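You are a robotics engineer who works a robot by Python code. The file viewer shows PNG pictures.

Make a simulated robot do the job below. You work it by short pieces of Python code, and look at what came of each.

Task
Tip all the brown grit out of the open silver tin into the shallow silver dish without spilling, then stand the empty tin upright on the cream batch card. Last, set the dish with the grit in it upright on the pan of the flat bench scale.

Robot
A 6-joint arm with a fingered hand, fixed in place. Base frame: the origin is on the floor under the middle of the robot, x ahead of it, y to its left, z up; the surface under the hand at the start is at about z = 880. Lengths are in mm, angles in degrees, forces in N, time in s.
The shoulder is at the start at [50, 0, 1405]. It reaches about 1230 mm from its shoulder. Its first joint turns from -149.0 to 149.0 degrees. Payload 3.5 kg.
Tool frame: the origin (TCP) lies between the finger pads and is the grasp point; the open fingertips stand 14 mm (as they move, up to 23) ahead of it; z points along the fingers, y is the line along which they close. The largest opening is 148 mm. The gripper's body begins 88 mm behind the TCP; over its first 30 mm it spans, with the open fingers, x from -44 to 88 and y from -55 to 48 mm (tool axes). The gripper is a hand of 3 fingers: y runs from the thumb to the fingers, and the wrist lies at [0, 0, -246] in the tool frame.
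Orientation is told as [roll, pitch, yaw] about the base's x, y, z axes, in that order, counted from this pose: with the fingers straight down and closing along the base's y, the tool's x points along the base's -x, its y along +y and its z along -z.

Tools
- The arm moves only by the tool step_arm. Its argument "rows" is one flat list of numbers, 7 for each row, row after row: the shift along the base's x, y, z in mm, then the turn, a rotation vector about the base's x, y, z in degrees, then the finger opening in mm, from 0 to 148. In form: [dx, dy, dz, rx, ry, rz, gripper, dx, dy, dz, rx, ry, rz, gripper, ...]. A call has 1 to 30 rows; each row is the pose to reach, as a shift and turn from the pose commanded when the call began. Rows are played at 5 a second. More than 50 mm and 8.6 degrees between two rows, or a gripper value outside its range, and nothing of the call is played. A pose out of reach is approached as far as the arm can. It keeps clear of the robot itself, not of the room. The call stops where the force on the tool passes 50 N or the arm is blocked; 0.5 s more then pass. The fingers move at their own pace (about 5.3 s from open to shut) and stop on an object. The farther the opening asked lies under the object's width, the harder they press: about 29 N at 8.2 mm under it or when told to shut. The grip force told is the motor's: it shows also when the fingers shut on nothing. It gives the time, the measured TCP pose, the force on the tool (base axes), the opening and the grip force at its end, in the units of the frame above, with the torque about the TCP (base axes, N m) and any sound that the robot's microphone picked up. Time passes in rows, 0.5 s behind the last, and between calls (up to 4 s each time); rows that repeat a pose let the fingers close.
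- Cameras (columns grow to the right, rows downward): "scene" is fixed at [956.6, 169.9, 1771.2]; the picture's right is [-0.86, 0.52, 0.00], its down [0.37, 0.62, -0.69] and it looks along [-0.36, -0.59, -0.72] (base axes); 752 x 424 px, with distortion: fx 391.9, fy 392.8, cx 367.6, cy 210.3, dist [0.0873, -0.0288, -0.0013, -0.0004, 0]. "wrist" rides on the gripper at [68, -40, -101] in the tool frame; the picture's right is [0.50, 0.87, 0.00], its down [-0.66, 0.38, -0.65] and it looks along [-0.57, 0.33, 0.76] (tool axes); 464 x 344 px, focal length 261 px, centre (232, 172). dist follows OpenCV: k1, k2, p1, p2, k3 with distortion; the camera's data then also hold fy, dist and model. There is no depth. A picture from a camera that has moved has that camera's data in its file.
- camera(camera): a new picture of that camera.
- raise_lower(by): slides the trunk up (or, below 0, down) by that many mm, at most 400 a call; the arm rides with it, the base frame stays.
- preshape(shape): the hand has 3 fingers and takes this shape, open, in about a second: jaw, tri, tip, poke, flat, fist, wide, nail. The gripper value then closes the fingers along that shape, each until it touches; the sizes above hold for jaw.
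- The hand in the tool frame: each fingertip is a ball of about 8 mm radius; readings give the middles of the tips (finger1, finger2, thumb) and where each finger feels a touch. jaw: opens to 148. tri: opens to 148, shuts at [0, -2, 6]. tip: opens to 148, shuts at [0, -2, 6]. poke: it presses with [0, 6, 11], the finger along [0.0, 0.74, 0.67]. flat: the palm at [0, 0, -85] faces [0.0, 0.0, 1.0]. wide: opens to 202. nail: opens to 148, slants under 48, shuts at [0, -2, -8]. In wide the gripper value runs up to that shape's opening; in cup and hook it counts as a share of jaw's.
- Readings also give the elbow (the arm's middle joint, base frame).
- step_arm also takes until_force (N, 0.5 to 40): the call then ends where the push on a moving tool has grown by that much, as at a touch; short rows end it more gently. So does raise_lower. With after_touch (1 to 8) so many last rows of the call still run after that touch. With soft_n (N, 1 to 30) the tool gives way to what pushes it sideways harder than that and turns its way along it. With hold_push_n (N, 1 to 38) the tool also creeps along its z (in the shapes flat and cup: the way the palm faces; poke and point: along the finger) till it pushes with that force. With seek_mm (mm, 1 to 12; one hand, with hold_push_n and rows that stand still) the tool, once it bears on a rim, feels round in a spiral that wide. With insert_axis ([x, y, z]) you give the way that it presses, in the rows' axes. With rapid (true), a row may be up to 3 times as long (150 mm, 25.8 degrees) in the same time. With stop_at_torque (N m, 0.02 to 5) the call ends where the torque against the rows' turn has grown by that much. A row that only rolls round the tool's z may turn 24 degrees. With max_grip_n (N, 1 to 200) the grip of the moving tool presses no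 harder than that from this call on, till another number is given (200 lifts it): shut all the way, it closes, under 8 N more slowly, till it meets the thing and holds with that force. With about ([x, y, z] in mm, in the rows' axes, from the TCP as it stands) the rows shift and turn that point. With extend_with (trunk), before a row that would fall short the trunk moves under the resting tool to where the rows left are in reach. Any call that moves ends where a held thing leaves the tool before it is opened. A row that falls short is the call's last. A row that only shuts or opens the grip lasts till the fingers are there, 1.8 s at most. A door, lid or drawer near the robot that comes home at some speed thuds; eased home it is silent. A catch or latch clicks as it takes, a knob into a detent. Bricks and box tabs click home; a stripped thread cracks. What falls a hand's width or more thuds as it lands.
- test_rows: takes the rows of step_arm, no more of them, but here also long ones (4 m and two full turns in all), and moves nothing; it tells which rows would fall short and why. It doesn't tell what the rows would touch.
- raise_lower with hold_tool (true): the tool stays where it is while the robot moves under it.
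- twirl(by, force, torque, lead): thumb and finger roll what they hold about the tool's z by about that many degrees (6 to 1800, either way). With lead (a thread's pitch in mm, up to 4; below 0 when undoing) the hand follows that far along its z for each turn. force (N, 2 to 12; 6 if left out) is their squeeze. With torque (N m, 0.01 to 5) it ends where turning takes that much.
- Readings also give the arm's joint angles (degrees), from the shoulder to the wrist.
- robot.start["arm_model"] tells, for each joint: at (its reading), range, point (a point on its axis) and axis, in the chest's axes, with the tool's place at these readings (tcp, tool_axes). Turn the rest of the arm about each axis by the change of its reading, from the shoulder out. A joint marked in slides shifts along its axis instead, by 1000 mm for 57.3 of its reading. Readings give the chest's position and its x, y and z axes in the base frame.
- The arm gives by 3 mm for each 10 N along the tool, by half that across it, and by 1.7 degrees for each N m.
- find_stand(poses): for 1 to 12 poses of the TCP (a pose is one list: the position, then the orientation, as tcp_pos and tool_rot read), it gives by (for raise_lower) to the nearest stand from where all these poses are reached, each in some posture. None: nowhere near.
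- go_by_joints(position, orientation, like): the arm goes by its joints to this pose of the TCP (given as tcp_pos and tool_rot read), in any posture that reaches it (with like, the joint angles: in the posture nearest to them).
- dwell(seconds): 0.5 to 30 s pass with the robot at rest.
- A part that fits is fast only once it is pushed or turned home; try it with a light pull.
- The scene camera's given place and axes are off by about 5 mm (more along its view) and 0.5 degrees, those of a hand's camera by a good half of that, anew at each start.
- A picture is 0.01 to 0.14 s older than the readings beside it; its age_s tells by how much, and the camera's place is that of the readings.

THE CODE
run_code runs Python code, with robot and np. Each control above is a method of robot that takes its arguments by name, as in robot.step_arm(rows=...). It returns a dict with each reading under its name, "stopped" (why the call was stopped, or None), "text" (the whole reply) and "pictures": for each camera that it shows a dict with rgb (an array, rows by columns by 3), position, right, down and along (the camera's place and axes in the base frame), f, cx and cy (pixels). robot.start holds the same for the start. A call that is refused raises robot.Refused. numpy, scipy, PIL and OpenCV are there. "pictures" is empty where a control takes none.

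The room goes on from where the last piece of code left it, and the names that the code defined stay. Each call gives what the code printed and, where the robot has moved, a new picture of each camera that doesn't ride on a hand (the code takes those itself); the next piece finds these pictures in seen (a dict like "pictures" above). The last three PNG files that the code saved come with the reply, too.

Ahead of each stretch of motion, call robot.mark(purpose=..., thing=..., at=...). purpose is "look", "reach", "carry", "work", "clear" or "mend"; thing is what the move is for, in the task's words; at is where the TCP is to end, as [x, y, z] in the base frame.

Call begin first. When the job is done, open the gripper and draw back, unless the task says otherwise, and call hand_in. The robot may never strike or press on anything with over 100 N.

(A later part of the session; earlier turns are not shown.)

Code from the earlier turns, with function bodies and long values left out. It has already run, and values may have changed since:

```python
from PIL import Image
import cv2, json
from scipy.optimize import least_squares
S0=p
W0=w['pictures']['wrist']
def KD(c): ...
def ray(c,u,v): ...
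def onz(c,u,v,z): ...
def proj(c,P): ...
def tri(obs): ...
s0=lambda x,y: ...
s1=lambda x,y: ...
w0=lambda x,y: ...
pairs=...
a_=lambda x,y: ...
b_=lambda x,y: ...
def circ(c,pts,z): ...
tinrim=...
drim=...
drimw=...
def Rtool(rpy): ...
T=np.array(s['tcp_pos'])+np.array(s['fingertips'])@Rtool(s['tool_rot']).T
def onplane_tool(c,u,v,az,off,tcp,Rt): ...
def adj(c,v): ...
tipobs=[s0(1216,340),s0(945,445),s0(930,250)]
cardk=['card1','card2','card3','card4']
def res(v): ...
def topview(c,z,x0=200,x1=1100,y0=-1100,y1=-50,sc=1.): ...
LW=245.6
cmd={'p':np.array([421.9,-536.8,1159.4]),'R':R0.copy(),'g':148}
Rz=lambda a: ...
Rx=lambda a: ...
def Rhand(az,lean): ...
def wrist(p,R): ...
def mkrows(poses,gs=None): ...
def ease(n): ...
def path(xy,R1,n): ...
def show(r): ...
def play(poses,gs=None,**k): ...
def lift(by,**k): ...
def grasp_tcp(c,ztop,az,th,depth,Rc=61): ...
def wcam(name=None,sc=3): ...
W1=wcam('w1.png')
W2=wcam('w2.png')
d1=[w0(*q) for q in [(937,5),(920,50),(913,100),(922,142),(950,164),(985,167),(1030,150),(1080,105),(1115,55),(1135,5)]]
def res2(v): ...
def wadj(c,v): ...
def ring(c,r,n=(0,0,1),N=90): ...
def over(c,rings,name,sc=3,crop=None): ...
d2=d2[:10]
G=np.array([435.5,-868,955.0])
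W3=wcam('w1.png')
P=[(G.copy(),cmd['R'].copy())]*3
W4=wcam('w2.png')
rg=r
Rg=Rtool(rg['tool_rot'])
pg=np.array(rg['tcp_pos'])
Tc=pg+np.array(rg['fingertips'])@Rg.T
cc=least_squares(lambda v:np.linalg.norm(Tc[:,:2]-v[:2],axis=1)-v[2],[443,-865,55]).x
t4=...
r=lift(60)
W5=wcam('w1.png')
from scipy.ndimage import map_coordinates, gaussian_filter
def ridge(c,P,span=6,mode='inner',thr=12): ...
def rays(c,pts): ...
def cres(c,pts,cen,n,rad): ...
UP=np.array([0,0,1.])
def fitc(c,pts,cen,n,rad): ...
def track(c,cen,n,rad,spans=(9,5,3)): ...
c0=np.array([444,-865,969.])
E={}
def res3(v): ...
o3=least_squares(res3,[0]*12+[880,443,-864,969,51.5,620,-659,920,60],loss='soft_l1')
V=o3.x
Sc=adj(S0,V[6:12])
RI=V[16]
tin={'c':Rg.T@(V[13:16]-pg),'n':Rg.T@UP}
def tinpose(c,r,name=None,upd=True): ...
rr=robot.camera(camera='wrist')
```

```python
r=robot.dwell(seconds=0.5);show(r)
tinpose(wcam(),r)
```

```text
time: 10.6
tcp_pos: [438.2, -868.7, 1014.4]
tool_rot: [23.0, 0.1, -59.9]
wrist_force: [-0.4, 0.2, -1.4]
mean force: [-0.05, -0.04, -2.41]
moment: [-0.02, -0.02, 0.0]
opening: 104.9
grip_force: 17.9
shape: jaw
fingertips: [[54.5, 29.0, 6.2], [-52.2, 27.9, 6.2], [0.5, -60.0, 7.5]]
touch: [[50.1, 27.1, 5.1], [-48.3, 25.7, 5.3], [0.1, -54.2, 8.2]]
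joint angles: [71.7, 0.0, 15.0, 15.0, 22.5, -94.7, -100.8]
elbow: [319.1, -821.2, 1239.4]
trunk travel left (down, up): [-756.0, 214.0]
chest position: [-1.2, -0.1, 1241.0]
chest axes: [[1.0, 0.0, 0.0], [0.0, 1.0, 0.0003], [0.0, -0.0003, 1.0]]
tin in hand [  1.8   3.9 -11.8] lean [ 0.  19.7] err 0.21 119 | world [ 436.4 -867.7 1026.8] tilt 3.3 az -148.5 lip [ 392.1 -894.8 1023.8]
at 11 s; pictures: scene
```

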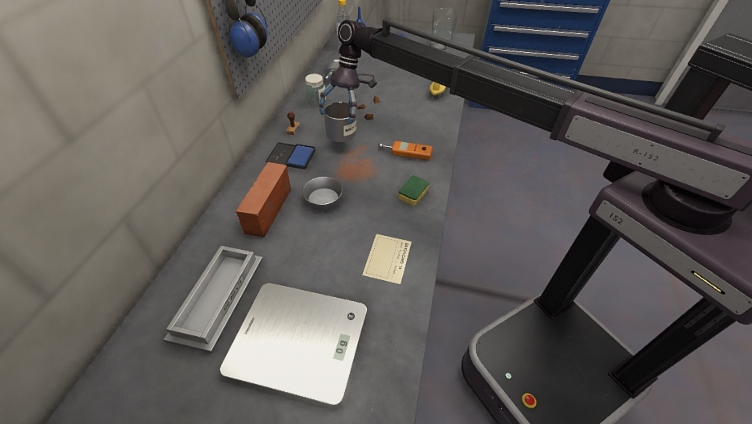

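```python
DC=np.array([618.5,-659.5]);DZ=919.5;ZT=879.5
uvec=lambda az:np.array([np.cos(np.radians(az)),np.sin(np.radians(az)),0])
def lean(): return np.degrees(np.arcsin(tin['n'][1]))
def liptool():
    t=np.radians(lean());return tin['c']+RI*np.array([0,np.cos(t),np.sin(t)])
def bodypts(withtin=True):
    d={}
    if withtin: d['tin']=np.vstack([ring(tin['c']-h*tin['n'],54,tin['n'],48) for h in np.linspace(0,90,16)])
    F=[]
    for az in (30,150,270):
        e=uvec(az);J=[e*38+[0,0,-88],e*69+[0,0,-47],e*69+[0,0,-14],e*61+[0,0,6]]
        for a,b in zip(J,J[1:]):
            for t in np.linspace(0,1,6):F.append(ring(a+(b-a)*t,10,b-a,10))
    d['fingers']=np.vstack(F)
    d['palm']=np.vstack([ring((0,0,z),rr,N=30) for z,rr in ((-85,50),(-100,50),(-136,40),(-180,36),(-246,48),(-275,45))])
    d['cam']=np.array([68,-40,-101])+np.vstack([ring((0,0,0),25,n,16) for n in np.eye(3)])
    return d
def clear(poses,withtin=True):
    B=bodypts(withtin);out={}
    b0=np.array([679,-757]);e1=np.array([.70,.714]);e2=np.array([.714,-.70])
    for k,X in B.items():
        Y=np.vstack([P+X@R.T for P,R in poses])
        rad=np.linalg.norm(Y[:,:2]-DC,axis=1)
        dd=np.hypot(rad-61,np.maximum(Y[:,2]-DZ,0)).min()
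        a=(Y[:,:2]-b0)@e1;b=(Y[:,:2]-b0)@e2
        db=np.sqrt(np.maximum(0,np.maximum(-a,a-220))**2+np.maximum(0,np.maximum(-b,b-66))**2+np.maximum(0,Y[:,2]-980)**2).min()
        out[k]=dict(bench=round(Y[:,2].min()-ZT),dish=round(dd),brick=round(db))
    return out
def state():
    R=cmd['R'];x=R[:,0];az=np.degrees(np.arctan2(x[1],x[0]))-90
    z=R[:,2];ln=np.degrees(np.arctan2(z@uvec(az),-z[2]))
    return (az+180)%360-180,lean()-ln,cmd['p']+R@liptool(),wrist(cmd['p'],R)[2]
def tiltpath(az1,al1,xy1,n,prof=None,al_e=None,Wz=None):
    az0,al0,L0,wz=state();out=[];Wz=wz if Wz is None else Wz
    es=ease(n) if prof is None else prof
    for i,e in enumerate(es):
        R=Rhand(az0+(az1-az0)*e,lean()-(al0+(al1-al0)*(e if al_e is None else al_e[i])))
        q=L0[:2]+(np.array(xy1)-L0[:2])*e-(R@liptool())[:2]
        out.append((np.array([*q,Wz+LW*R[2,2]]),R))
    return out
PAZ=72;LXY=DC-15*uvec(PAZ)[:2]
print(state())
P=tiltpath(PAZ,62,LXY,16);print(clear(P),P[-1][0],P[-1][0]+P[-1][1]@liptool(),clear(P[-1:]))
show(robot.test_rows(rows=mkrows(P)))
for al in range(60,140,5):
    R=Rhand(PAZ,lean()-al);Hh=-(R@(liptool()+[0,0,LW]))
    L=np.array([*LXY,max(930,945-Hh[2])]);c_=clear([(L-R@liptool(),R)])
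    print(al,'H',round(Hh[2]),'lip',round(L[2]),'wrist',L+Hh,{k:tuple(v.values()) for k,v in c_.items()})
```

```text
(np.float64(30.0), np.float64(-3.3281086043324812), array([ 478.7, -841. , 1030.5]), np.float64(1241.0759920079195))
{'tin': {'bench': 24, 'dish': 53, 'brick': 52}, 'fingers': {'bench': 97, 'dish': 83, 'brick': 48}, 'palm': {'bench': 193, 'dish': 154, 'brick': 122}, 'cam': {'bench': 187, 'dish': 195, 'brick': 210}} [ 604.7 -707.9 1059.5] [ 613.9 -673.8 1019.7] {'tin': {'bench': 96, 'dish': 65, 'brick': 52}, 'fingers': {'bench': 147, 'dish': 107, 'brick': 64}, 'palm': {'bench': 209, 'dish': 170, 'brick': 150}, 'cam': {'bench': 257, 'dish': 217, 'brick': 222}}
every row is in reach
fingertips at the last pose, as now bent (base frame): [[560.0, -674.0, 1035.0], [660.0, -708.0, 1036.0], [591.0, -753.0, 1094.0]]
60 H 226 lip 930 wrist [ 653.4 -558.1 1155.8] {'tin': (4, 0, 34), 'fingers': (57, 17, 38), 'palm': (122, 84, 85), 'cam': (167, 127, 163)}
65 H 214 lip 930 wrist [ 659.3 -539.8 1144.3] {'tin': (11, 1, 34), 'fingers': (58, 18, 39), 'palm': (116, 78, 87), 'cam': (167, 127, 167)}
70 H 201 lip 930 wrist [ 664.9 -522.5 1131.2] {'tin': (18, 1, 34), 'fingers': (59, 19, 40), 'palm': (111, 71, 88), 'cam': (165, 125, 171)}
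75 H 186 lip 930 wrist [ 670.1 -506.4 1116.5] {'tin': (25, 0, 34), 'fingers': (60, 20, 40), 'palm': (105, 65, 90), 'cam': (163, 123, 175)}
80 H 170 lip 930 wrist [ 674.9 -491.6 1100.4] {'tin': (33, 1, 34), 'fingers': (60, 21, 41), 'palm': (98, 58, 91), 'cam': (159, 120, 178)}
85 H 153 lip 930 wrist [ 679.3 -478.2 1083. ] {'tin': (41, 5, 34), 'fingers': (61, 21, 42), 'palm': (91, 51, 92), 'cam': (154, 116, 181)}
90 H 134 lip 930 wrist [ 683.2 -466.2 1064.4] {'tin': (49, 9, 34), 'fingers': (62, 22, 43), 'palm': (84, 45, 93), 'cam': (149, 111, 184)}
95 H 115 lip 930 wrist [ 686.6 -455.9 1044.9] {'tin': (49, 13, 34), 'fingers': (62, 23, 44), 'palm': (76, 38, 94), 'cam': (143, 107, 186)}
100 H 94 lip 930 wrist [ 689.4 -447.2 1024.4] {'tin': (49, 16, 35), 'fingers': (62, 22, 45), 'palm': (69, 31, 96), 'cam': (135, 102, 188)}
105 H 73 lip 930 wrist [ 691.6 -440.2 1003.2] {'tin': (49, 20, 36), 'fingers': (61, 21, 45), 'palm': (61, 25, 97), 'cam': (127, 97, 190)}
110 H 51 lip 930 wrist [ 693.3 -435.1  981.5] {'tin': (49, 24, 37), 'fingers': (59, 19, 46), 'palm': (53, 20, 99), 'cam': (118, 91, 192)}
115 H 29 lip 930 wrist [ 694.4 -431.7  959.4] {'tin': (49, 27, 39), 'fingers': (54, 16, 47), 'palm': (32, 15, 101), 'cam': (108, 86, 194)}
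120 H 7 lip 938 wrist [ 694.9 -430.2  945. ] {'tin': (57, 37, 45), 'fingers': (57, 19, 48), 'palm': (16, 15, 102), 'cam': (106, 88, 196)}
125 H -15 lip 960 wrist [ 694.8 -430.5  945. ] {'tin': (79, 55, 58), 'fingers': (75, 36, 48), 'palm': (14, 23, 103), 'cam': (118, 100, 201)}
130 H -38 lip 983 wrist [ 694.1 -432.7  945. ] {'tin': (102, 74, 72), 'fingers': (92, 53, 52), 'palm': (13, 36, 104), 'cam': (128, 111, 206)}
135 H -60 lip 1005 wrist [ 692.8 -436.8  945. ] {'tin': (124, 94, 82), 'fingers': (106, 69, 60), 'palm': (12, 47, 106), 'cam': (139, 121, 210)}
at 11 s; pictures: scene
```

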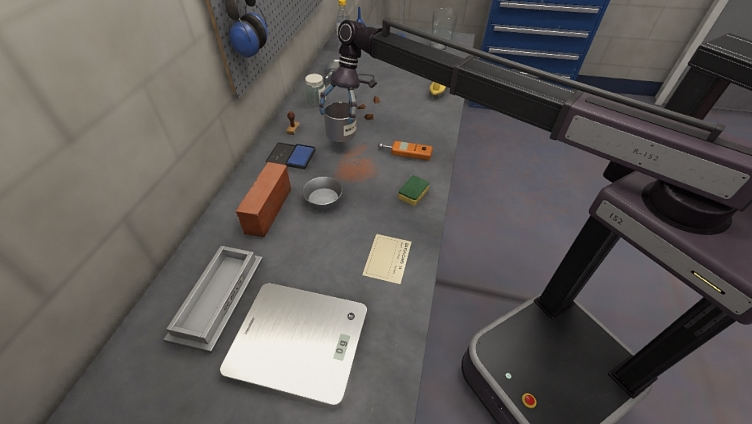

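```python
robot.mark(purpose='carry',thing='open silver tin',at=[float(x) for x in P[-1][0]])
r=play(P,max_grip_n=26);show(r)
W6=wcam();tinpose(W6,r,'w1.png')
```

```text
time: 14.3
tcp_pos: [605.9, -708.1, 1060.5]
tool_rot: [-42.3, 0.1, -18.0]
wrist_force: [-0.7, -0.3, -2.5]
moment: [0.1, -0.04, -0.01]
opening: 103.2
grip_force: 26.1
shape: jaw
fingertips: [[54.3, 29.8, 6.3], [-51.0, 29.1, 6.2], [0.1, -55.9, 7.0]]
touch: [[50.2, 27.7, 5.1], [-47.0, 27.4, 5.1], [1.1, -52.8, 8.2]]
joint angles: [42.2, 0.0, 10.9, 10.9, -39.7, -74.0, -108.4]
elbow: [581.3, -482.6, 1241.6]
joints allow a turn about the tool's z of: [280.0, -60.0]
trunk travel left (down, up): [-756.0, 214.0]
chest position: [-1.1, -0.1, 1241.0]
chest axes: [[1.0, 0.0, -0.0001], [0.0, 1.0, 0.0002], [0.0001, -0.0002, 1.0]]
tin in hand [  1.7   5.9 -11.2] lean [-0.4 19. ] err 0.26 111 | world [ 608.  -696.2 1064.8] tilt 61.3 az 71.5 lip [ 615.9 -672.5 1019.2]
at 14 s; pictures: scene, w1.png
```

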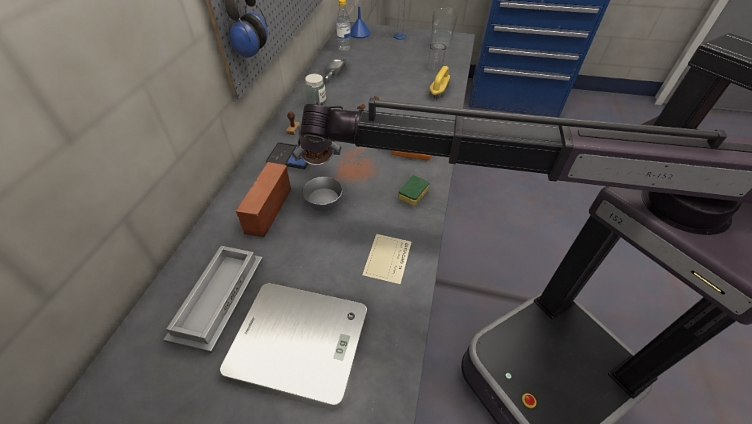

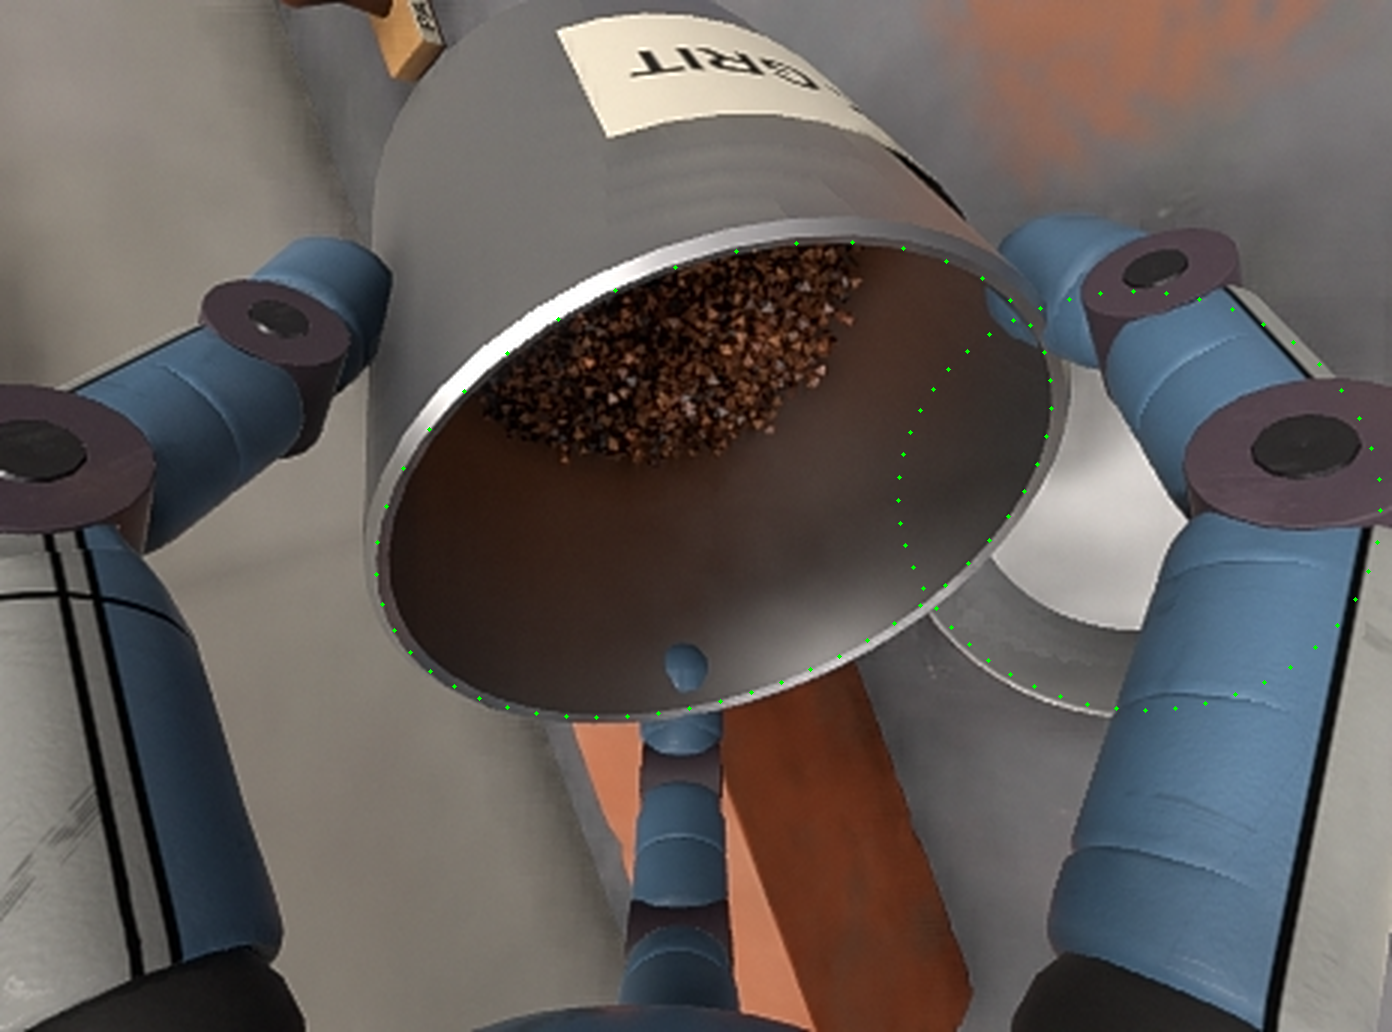

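```python
def onwall(c,r,qs):
    c=wadj(c,V);R=Rtool(r['tool_rot']);p_=np.array(r['tcp_pos']);cen=p_+R@tin['c'];n=R@tin['n']
    dn=-(UP-n*n[2]);dn/=np.linalg.norm(dn);sd=np.cross(n,dn);out=[]
    for q in qs:
        o,d=ray(c,*w0(*q));o=o-cen;op=o-n*(o@n);dp=d-n*(d@n)
        t=max(np.roots([dp@dp,2*op@dp,op@op-51.5**2]).real);X=o+t*d
        out.append((round(np.degrees(np.arctan2(X@sd,X@dn))),round(-X@n,1)))
    return out
print(onwall(W6,r,[(858,255),(852,320),(820,380),(770,425),(700,458),(620,458),(540,445),(490,410)]))
print(onwall(W4,rg,[(810,280),(760,370),(680,432),(600,452),(500,440)]))
for dz in (50,55,60,65): print(dz,clear([(cmd['p']-[0,0,dz],cmd['R'])])['tin'])
print(circ(wadj(W6,V),[w0(*q) for q in [(930,612),(960,650),(1000,680),(1050,703),(1110,715)]],DZ), [np.linalg.norm(onz(wadj(W6,V),*w0(*q),DZ)[:2]-DC) for q in [(930,612),(960,650),(1000,680),(1050,703),(1110,715)]])
Image.fromarray(seen['scene']['rgb']).crop((270,100,390,220)).resize((960,960),Image.BICUBIC).save('a.png')
```

```text
[(32, np.float64(70.2)), (17, np.float64(64.6)), (-2, np.float64(62.8)), (-21, np.float64(63.6)), (-43, np.float64(65.6)), (-65, np.float64(72.8)), (-88, np.float64(76.9)), (-102, np.float64(84.8))]
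[(-175, np.float64(88.5)), (156, np.float64(82.4)), (126, np.float64(77.7)), (101, np.float64(76.2)), (71, np.float64(74.3))]
50 {'bench': 44, 'dish': 18, 'brick': 35}
55 {'bench': 39, 'dish': 14, 'brick': 34}
60 {'bench': 34, 'dish': 9, 'brick': 34}
65 {'bench': 29, 'dish': 5, 'brick': 34}
(array([ 627.1, -659.6,   55.5]), np.float64(0.2)) [np.float64(62.974122815279976), np.float64(64.05180840036253), np.float64(64.05260969073368), np.float64(63.74136677805585), np.float64(62.85450738544219)]
at 14 s; pictures: a.png
```

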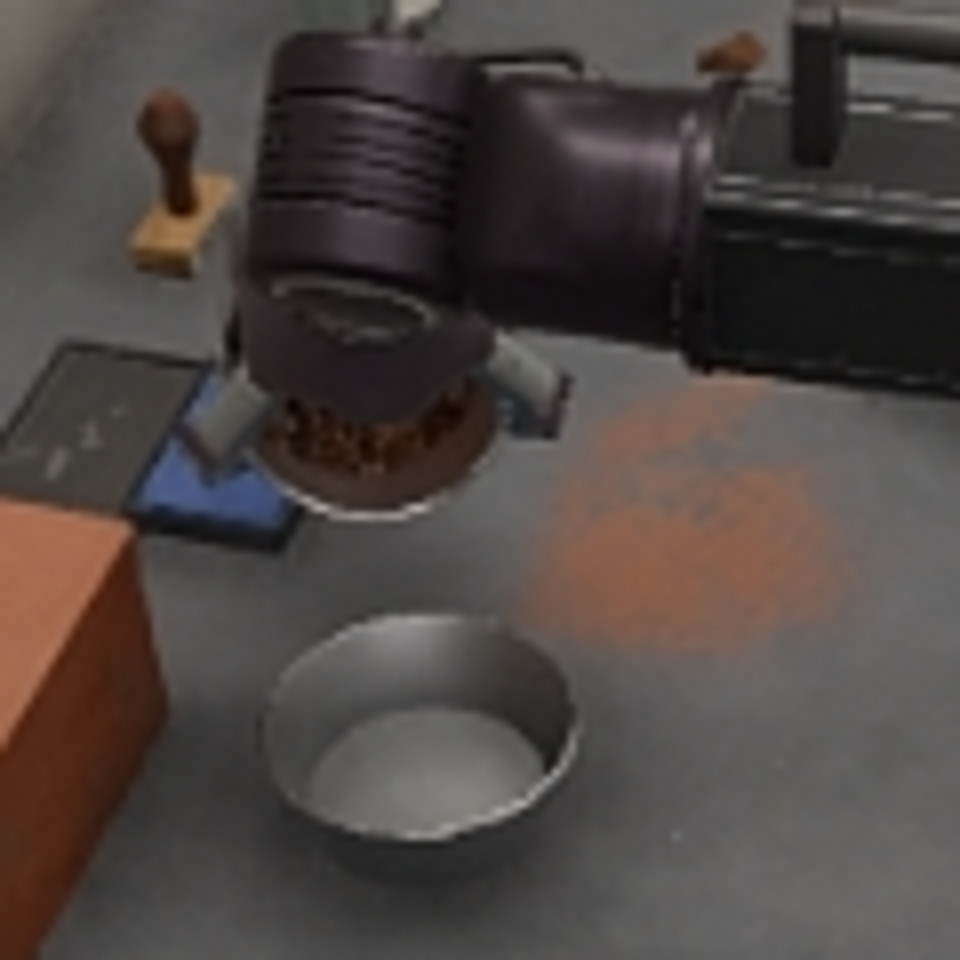

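```python
DC=np.array([619.3,-660.]);LXY=DC-15*uvec(PAZ)[:2]
R_=Rhand(PAZ,lean()-88);end=np.array([*LXY,934])-R_@liptool()
robot.mark(purpose='work',thing='brown grit from the tin into the shallow silver dish',at=[float(x) for x in end])
r=lift(-52)
P=tiltpath(PAZ,88,LXY,9);print(clear(P))
r=play(P)
print(state())
r=lift(934-state()[2][2]);show(r)
W7=wcam();tinpose(W7,r,'w1.png')
def scam(name,box=(260,130,400,270),sc=7):
    c=robot.camera(camera='scene')['pictures']['scene']
    Image.fromarray(c['rgb']).crop(box).resize(((box[2]-box[0])*sc,(box[3]-box[1])*sc),Image.BICUBIC).save(name);return adj(c,V[6:12])
S7=scam('a.png')
```

```text
{'tin': {'bench': 45, 'dish': 19, 'brick': 35}, 'fingers': {'bench': 97, 'dish': 57, 'brick': 39}, 'palm': {'bench': 158, 'dish': 119, 'brick': 111}, 'cam': {'bench': 206, 'dish': 167, 'brick': 188}}
(np.float64(72.0), np.float64(88.0), array([ 614.7, -674.3, 1047.6]), np.float64(1189.0759920079195))
time: 20.1
tcp_pos: [613.9, -687.1, 986.7]
tool_rot: [-68.9, 0.1, -18.0]
wrist_force: [-0.9, 0.5, -2.1]
moment: [0.12, -0.04, 0.0]
opening: 103.1
grip_force: 26.3
shape: jaw
fingertips: [[54.3, 30.1, 5.6], [-51.1, 29.6, 6.3], [0.0, -56.2, 7.4]]
touch: [[50.5, 28.9, 4.7], [-47.3, 27.7, 5.3], [1.2, -50.5, 7.3]]
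joint angles: [36.5, 0.0, 10.0, 10.0, -67.9, -72.8, -96.9]
elbow: [603.6, -409.6, 1076.5]
trunk travel left (down, up): [-590.0, 380.0]
chest position: [-0.5, -0.7, 1076.0]
chest axes: [[1.0, 0.0, -0.0001], [0.0, 1.0, 0.0002], [0.0001, -0.0002, 1.0]]
tin in hand [ 1.2  5.1 -7.8] lean [-0.5 16.7] err 0.31 83 | world [ 615.5 -678.   984.8] tilt 85.6 az 71.5 lip [ 616.8 -674.2  932.9]
at 20 s; pictures: scene, w1.png, a.png
```

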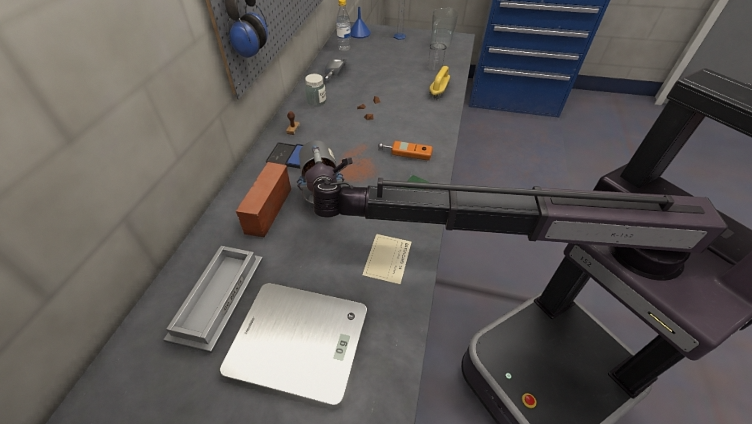

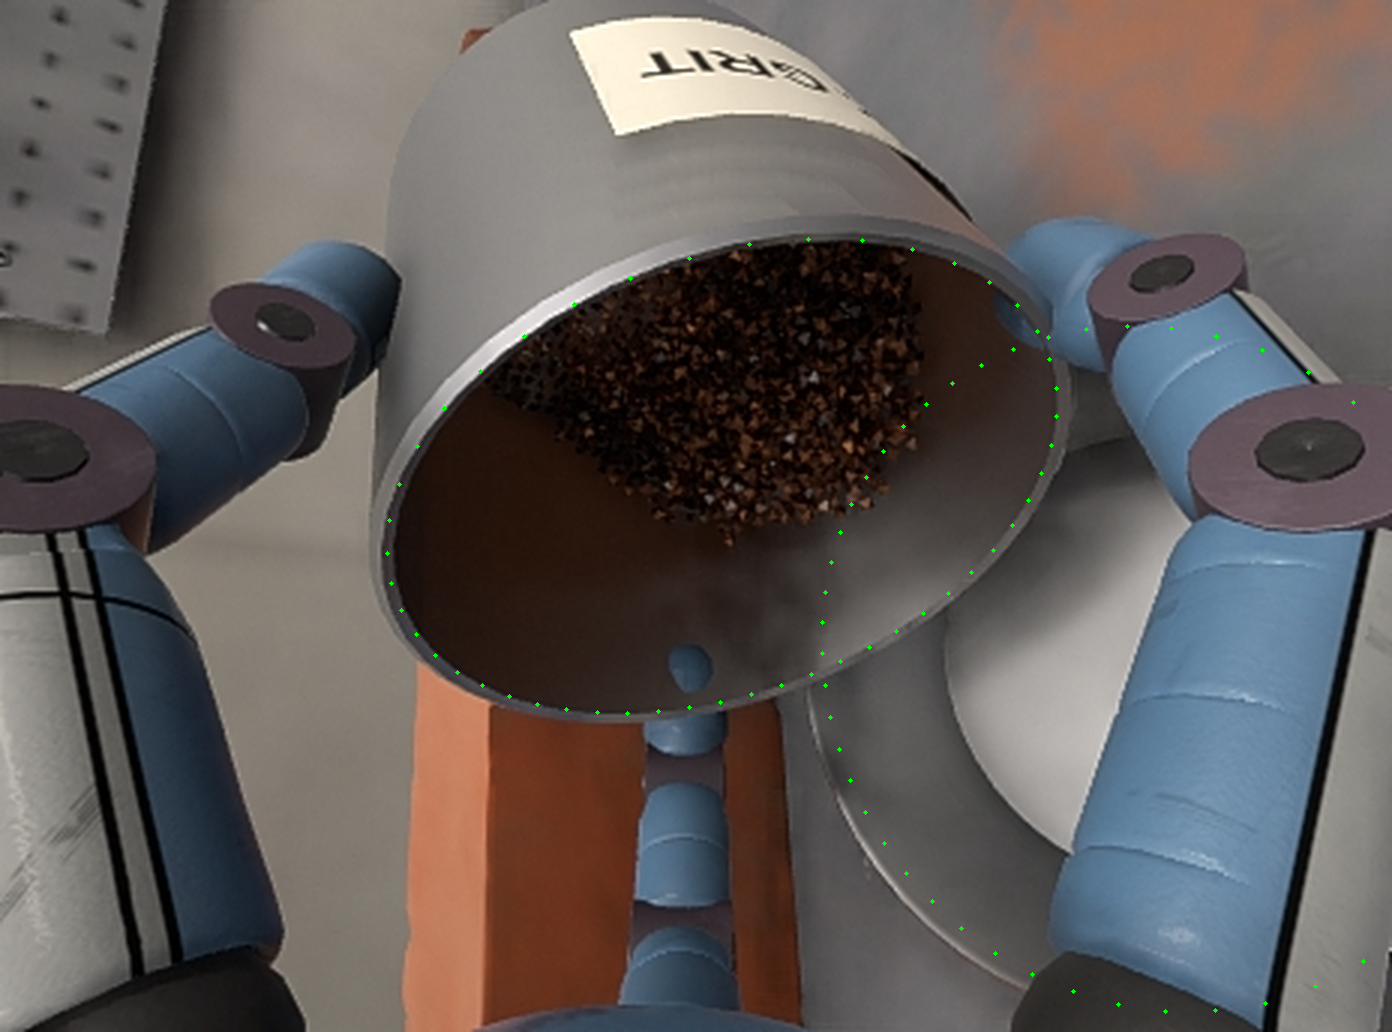

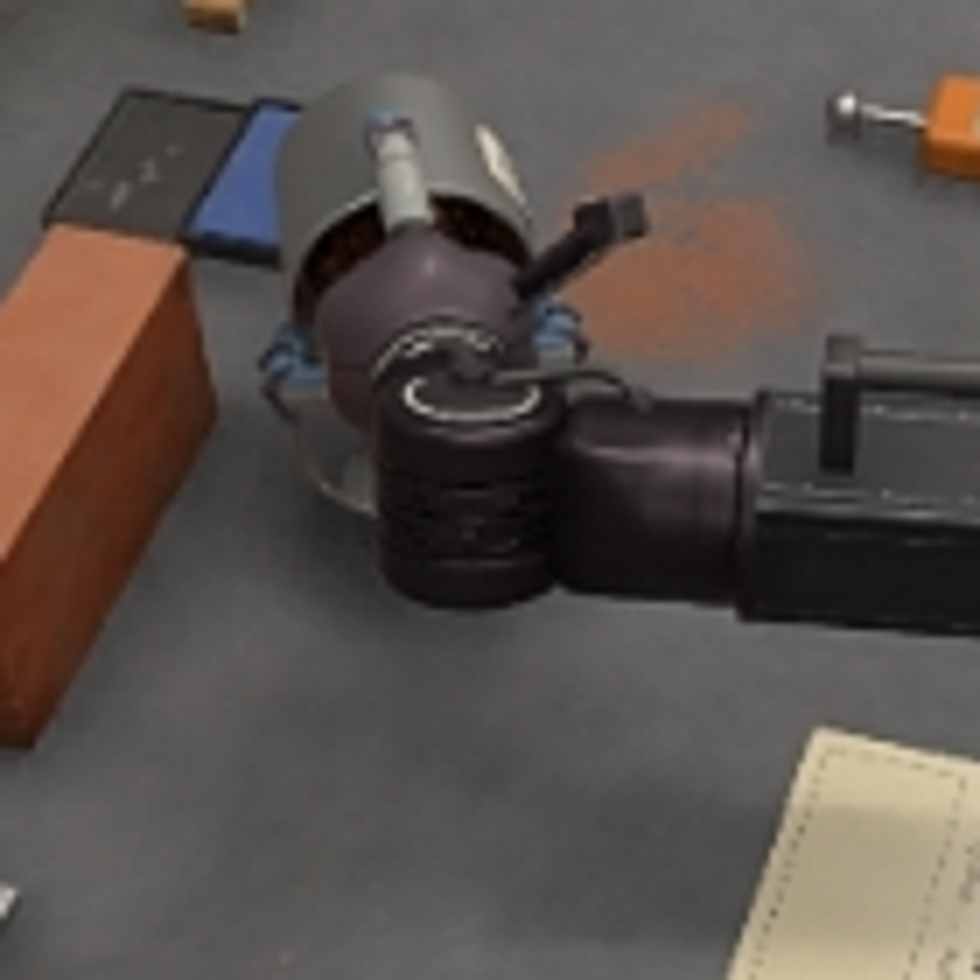

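```python
t_=np.radians(18.0);tin['n']=np.array([0,np.sin(t_),-np.cos(t_)]);tin['c']=np.array([1.5,5.8,-10.])
print(onwall(W7,r,[(912,270),(925,350),(915,440),(880,490),(820,515),(730,530),(660,515),(600,470),(540,410)]))
dq=[w0(*q) for q in [(810,700),(822,770),(850,835),(890,895),(945,948),(1020,987)]]
print([onz(wadj(W7,V),*q,DZ)[:2]-DC for q in dq],[round(np.linalg.norm(onz(wadj(W7,V),*q,DZ)[:2]-DC),1) for q in dq])
a7=lambda x,y:(370+(x+.5)/7-.5,(y+.5)/7-.5)
Wc0=np.array([421.5,-537.5,1404.6]);ax=np.array([.5697,-.8218,0]);sd=np.array([.8218,.5697,0])
for h in (35,40,45,50): print(h,(proj(Sc,Wc0+sd*h)-[370,0]+.5)*7,(proj(Sc,Wc0+sd*h+ax*30)-[370,0]+.5)*7)
def boxfit(top,bot):
    L=[]
    for q in (top,bot):
        o,d=ray(Sc,*q);o=o-Wc0;L.append((o@sd,o[2],d@sd,d[2],o@ax,d@ax))
    f=lambda w,l:l[1]+l[3]*(w-l[0])/l[2]
    w=least_squares(lambda w:f(w,L[0])+f(w,L[1]),[30.]).x[0]
    return round(w),round(f(w,L[0])),[round(f(x,L[1])) for x in (25,35,45,55)],round(653+L[1][4]+L[1][5]*(w-L[1][0])/L[1][2])
print(boxfit(a7(620,205),a7(600,405)),boxfit((540,36),(536,76)),boxfit((608,42),(590,93)))
print(state())
```

```text
[(43, np.float64(50.7)), (29, np.float64(41.1)), (11, np.float64(31.8)), (-4, np.float64(30.3)), (-21, np.float64(35.5)), (-44, np.float64(44.0)), (-61, np.float64(54.5)), (-74, np.float64(72.1)), (-88, np.float64(93.6))]
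[array([ 49.9, -41.7]), array([ 60.4, -28.3]), array([ 65.5, -13. ]), array([66.6,  2.4]), array([63.3, 17.6]), array([54.7, 31.8])] [np.float64(65.0), np.float64(66.7), np.float64(66.8), np.float64(66.6), np.float64(65.7), np.float64(63.3)]
35 [[237.4 247.5]] [[145.4 230.1]]
40 [[231.5 254.3]] [[139.2 236.7]]
45 [[225.6 261.2]] [[133.1 243.4]]
50 [[219.7 268. ]] [[126.8 250.2]]
(30, 28, [-31, -26, -21, -16], 537) (27, 37, [-38, -33, -28, -24], 372) (36, 47, [-53, -48, -42, -37], 270)
(np.float64(72.0), np.float64(87.02001350719873), array([ 614.7, -674.6,  933.7]), np.float64(1075.4706964454142))
at 20 s; pictures: none, as the robot has not moved
```

```python
DC=np.array([622.5,-660.5]);LXY=DC-12*uvec(PAZ)[:2]
for al,lz in ((99,926),(107,926),(114,928),(120,932),(121,936),(126,958),(132,984)):
    R=Rhand(PAZ,lean()-al);Hh=-(R@(liptool()+[0,0,LW]));L=np.array([*LXY,lz]);c_=clear([(L-R@liptool(),R)])
    print(al,lz,'wrist',L+Hh,{k:tuple(v.values()) for k,v in c_.items()})
R_=Rhand(PAZ,lean()-99);end=np.array([*LXY,926])-R_@liptool()
robot.mark(purpose='work',thing='brown grit from the tin into the shallow silver dish',at=[float(x) for x in end])
r=play(tiltpath(PAZ,99,LXY,7))
r=lift(926-state()[2][2]);show(r)
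W8=wcam('w1.png')
```

```text
99 926 wrist [ 694.4 -444.2 1020. ] {'tin': (45, 12, 30), 'fingers': (60, 20, 43), 'palm': (66, 31, 94), 'cam': (133, 100, 186)}
107 926 wrist [ 697.7 -434.   985.7] {'tin': (45, 19, 32), 'fingers': (58, 18, 44), 'palm': (53, 22, 97), 'cam': (119, 93, 189)}
114 928 wrist [ 699.4 -428.8  956.7] {'tin': (47, 26, 35), 'fingers': (54, 16, 45), 'palm': (29, 19, 99), 'cam': (107, 88, 192)}
120 932 wrist [ 699.8 -427.3  933.8] {'tin': (51, 33, 39), 'fingers': (52, 15, 46), 'palm': (4, 17, 101), 'cam': (99, 85, 195)}
121 936 wrist [ 699.8 -427.3  933.3] {'tin': (55, 36, 42), 'fingers': (55, 18, 47), 'palm': (3, 17, 101), 'cam': (101, 87, 196)}
126 958 wrist [ 699.5 -428.5  932.8] {'tin': (77, 54, 56), 'fingers': (72, 34, 47), 'palm': (1, 22, 102), 'cam': (111, 99, 200)}
132 984 wrist [ 698.2 -432.3  932.1] {'tin': (103, 76, 71), 'fingers': (90, 53, 52), 'palm': (0, 35, 103), 'cam': (123, 110, 204)}
time: 23.7
tcp_pos: [619.8, -675.7, 981.1]
tool_rot: [-80.9, 0.1, -18.0]
wrist_force: [-0.4, -0.2, -2.6]
moment: [0.11, -0.05, 0.02]
opening: 103.6
grip_force: 25.8
shape: jaw
fingertips: [[54.3, 32.8, 5.3], [-51.1, 29.6, 6.3], [-0.2, -55.4, 6.7]]
touch: [[50.0, 30.3, 5.4], [-46.7, 27.6, 5.3], [1.5, -50.3, 8.3]]
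joint angles: [34.6, 0.0, 9.8, 9.8, -80.5, -73.7, -92.8]
elbow: [612.4, -390.3, 1019.4]
trunk travel left (down, up): [-535.0, 435.0]
chest position: [-0.2, -0.9, 1019.6]
chest axes: [[1.0, 0.0, -0.0001], [0.0, 1.0, 0.0002], [0.0001, -0.0002, 1.0]]
at 24 s; pictures: scene, w1.png
```

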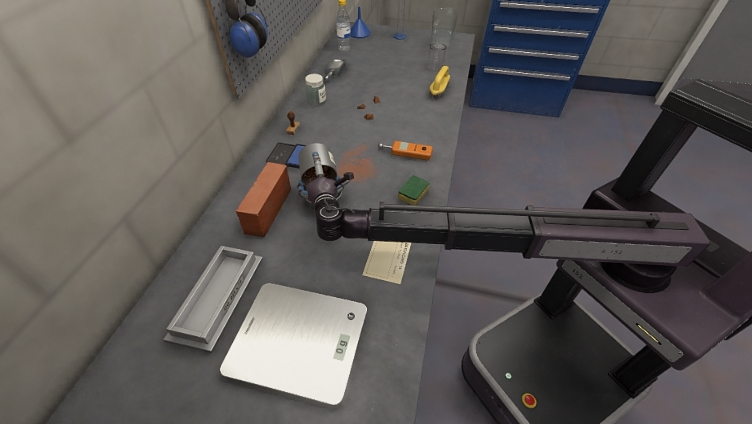

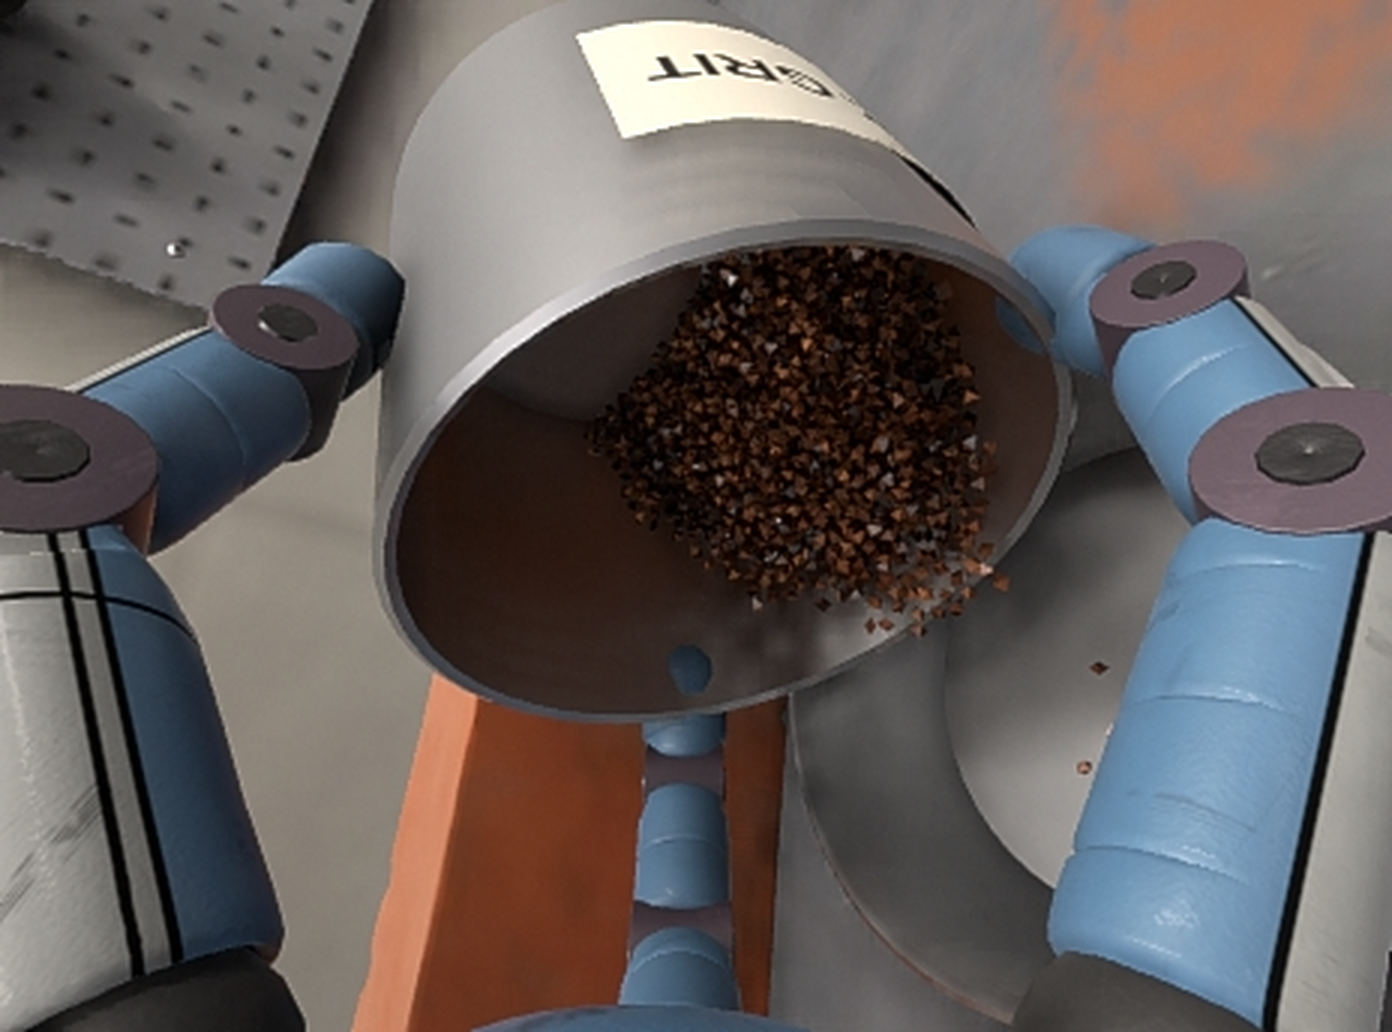

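```python
print([onz(wadj(W8,V),*w0(*q),883)[:2]-DC for q in [(1100,667),(1085,768)]])
def soft(n):
    v=np.minimum(1,np.minimum(np.arange(1,n+1),np.arange(n,0,-1))/2.5);return np.cumsum(v)/v.sum()
def pourstep(al,lz,n,xy=None):
    xy=LXY if xy is None else xy
    R_=Rhand(PAZ,lean()-al);end=np.array([*xy,lz])-R_@liptool()
    robot.mark(purpose='work',thing='brown grit from the tin into the shallow silver dish',at=[float(x) for x in end])
    r=play(tiltpath(PAZ,al,xy,n,prof=soft(n)))
    wcam('w0.png')
    if r['stopped']: return r
    return lift(lz-state()[2][2])
r=pourstep(105,925,10);show(r)
W9=wcam('w1.png')
```

```text
[array([ 2. , -4.1]), array([20.2,  6.7])]
time: 28.6
tcp_pos: [621.7, -670.4, 979.6]
tool_rot: [-86.9, -0.2, -18.0]
wrist_force: [-0.6, 0.1, -2.3]
moment: [0.13, -0.03, 0.0]
opening: 103.5
grip_force: 25.7
shape: jaw
fingertips: [[53.9, 33.8, 5.8], [-52.4, 29.7, 6.4], [-0.2, -55.4, 6.7]]
touch: [[50.2, 31.2, 4.1], [-47.8, 28.0, 4.7], [1.2, -50.1, 8.2]]
joint angles: [34.0, 0.0, 9.8, 9.8, -86.8, -74.0, -90.7]
elbow: [616.3, -382.6, 995.8]
trunk travel left (down, up): [-508.0, 462.0]
chest position: [0.7, 0.2, 994.0]
chest axes: [[1.0, 0.0, -0.0001], [0.0, 1.0, 0.0002], [0.0001, -0.0002, 1.0]]
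at 29 s; pictures: scene, w0.png, w1.png
```

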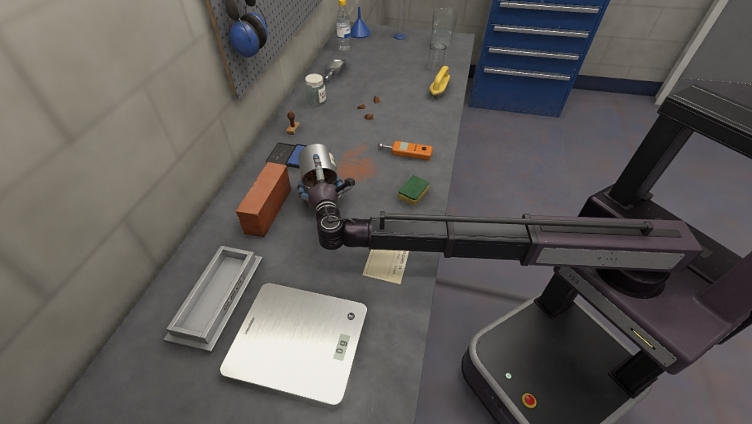

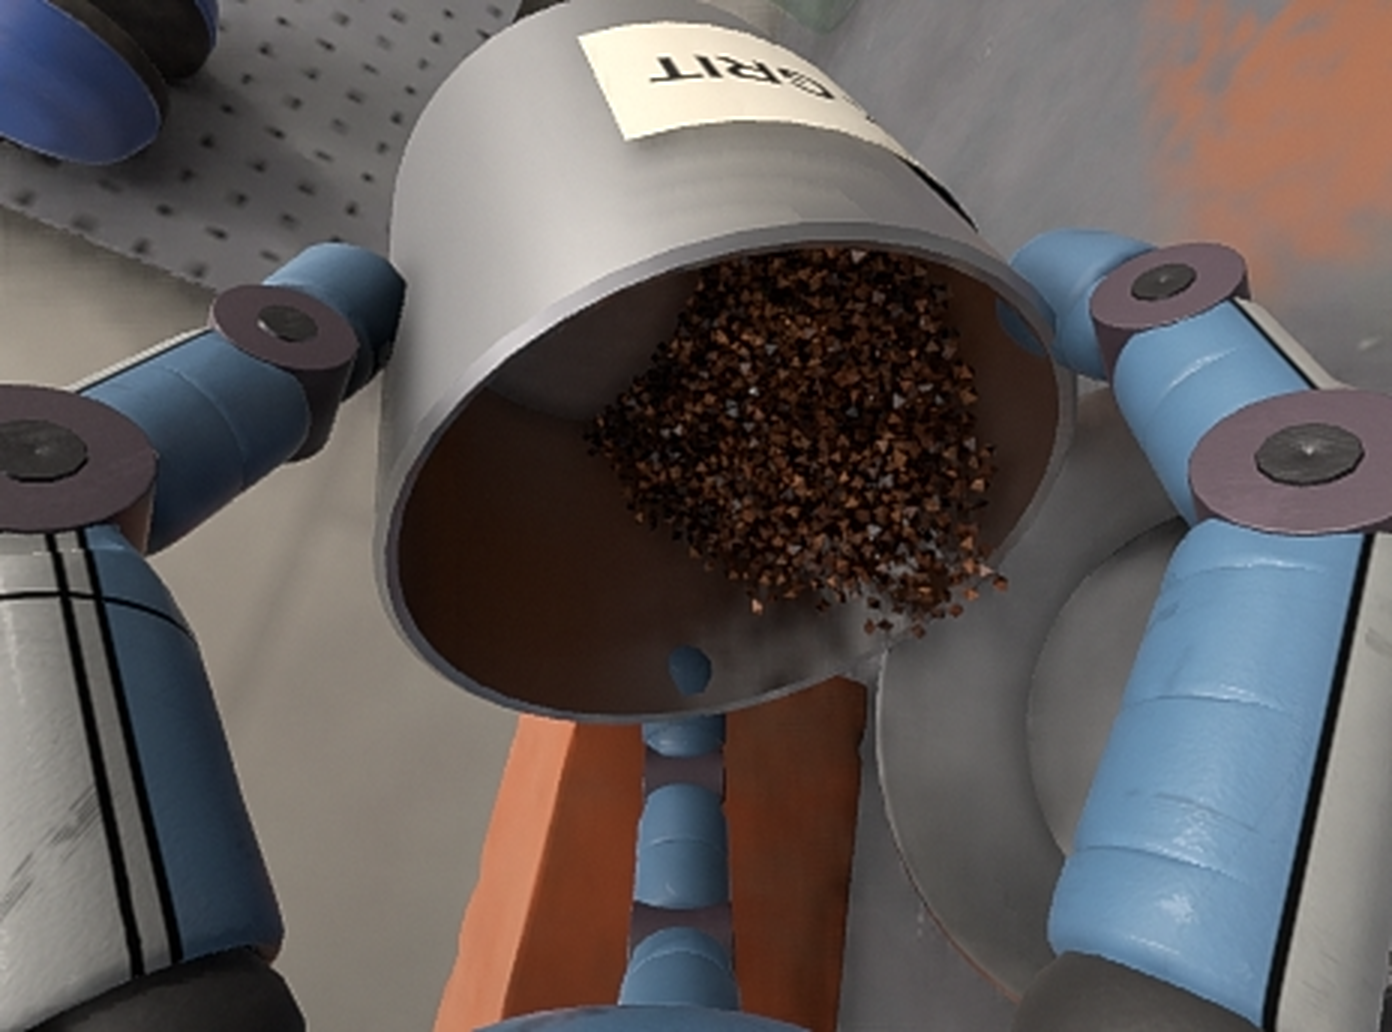

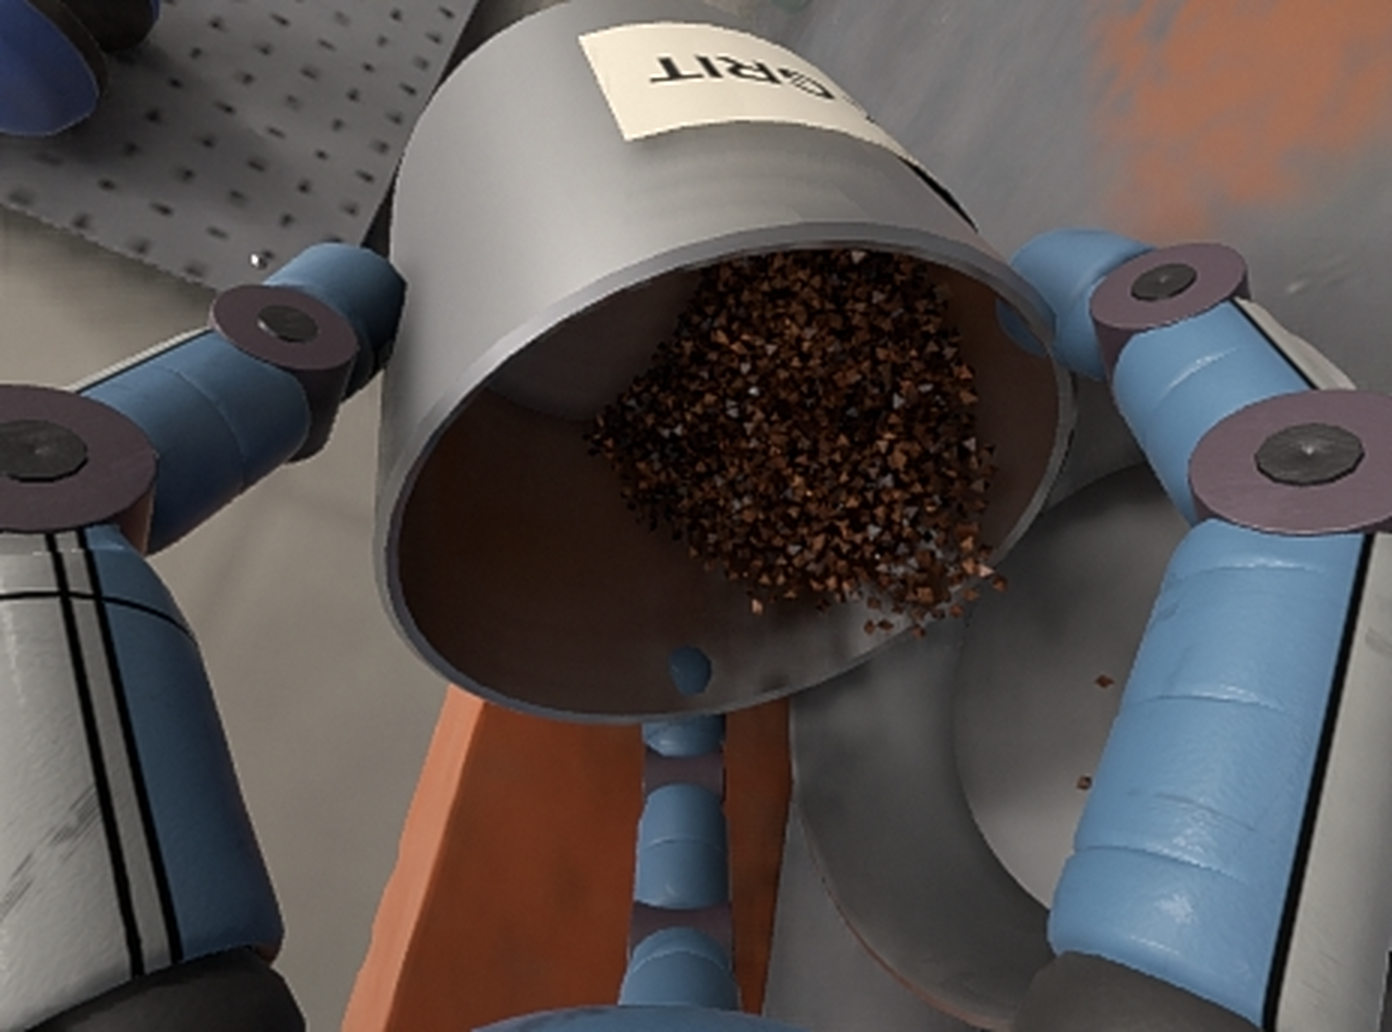

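```python
LXY=DC-17*uvec(PAZ)[:2]
r=pourstep(110,925,9);show(r)
W9=wcam('w1.png')
```

```text
time: 32.9
tcp_pos: [623.0, -670.0, 979.3]
tool_rot: [-92.0, 0.1, -18.0]
wrist_force: [-0.6, 0.2, -1.8]
moment: [0.09, -0.06, -0.03]
opening: 103.5
grip_force: 26.1
shape: jaw
fingertips: [[53.8, 32.6, 5.3], [-52.4, 29.7, 6.4], [-0.2, -55.4, 6.7]]
touch: [[49.6, 30.1, 5.4], [-46.3, 28.0, 4.9], [0.8, -49.8, 8.4]]
joint angles: [33.9, 0.0, 9.8, 9.8, -92.1, -74.1, -89.5]
elbow: [615.8, -381.9, 974.2]
trunk travel left (down, up): [-486.0, 484.0]
chest position: [-1.8, -1.0, 970.5]
chest axes: [[1.0, 0.0, -0.0001], [0.0, 1.0, 0.0002], [0.0001, -0.0002, 1.0]]
at 33 s; pictures: scene, w0.png, w1.png
```

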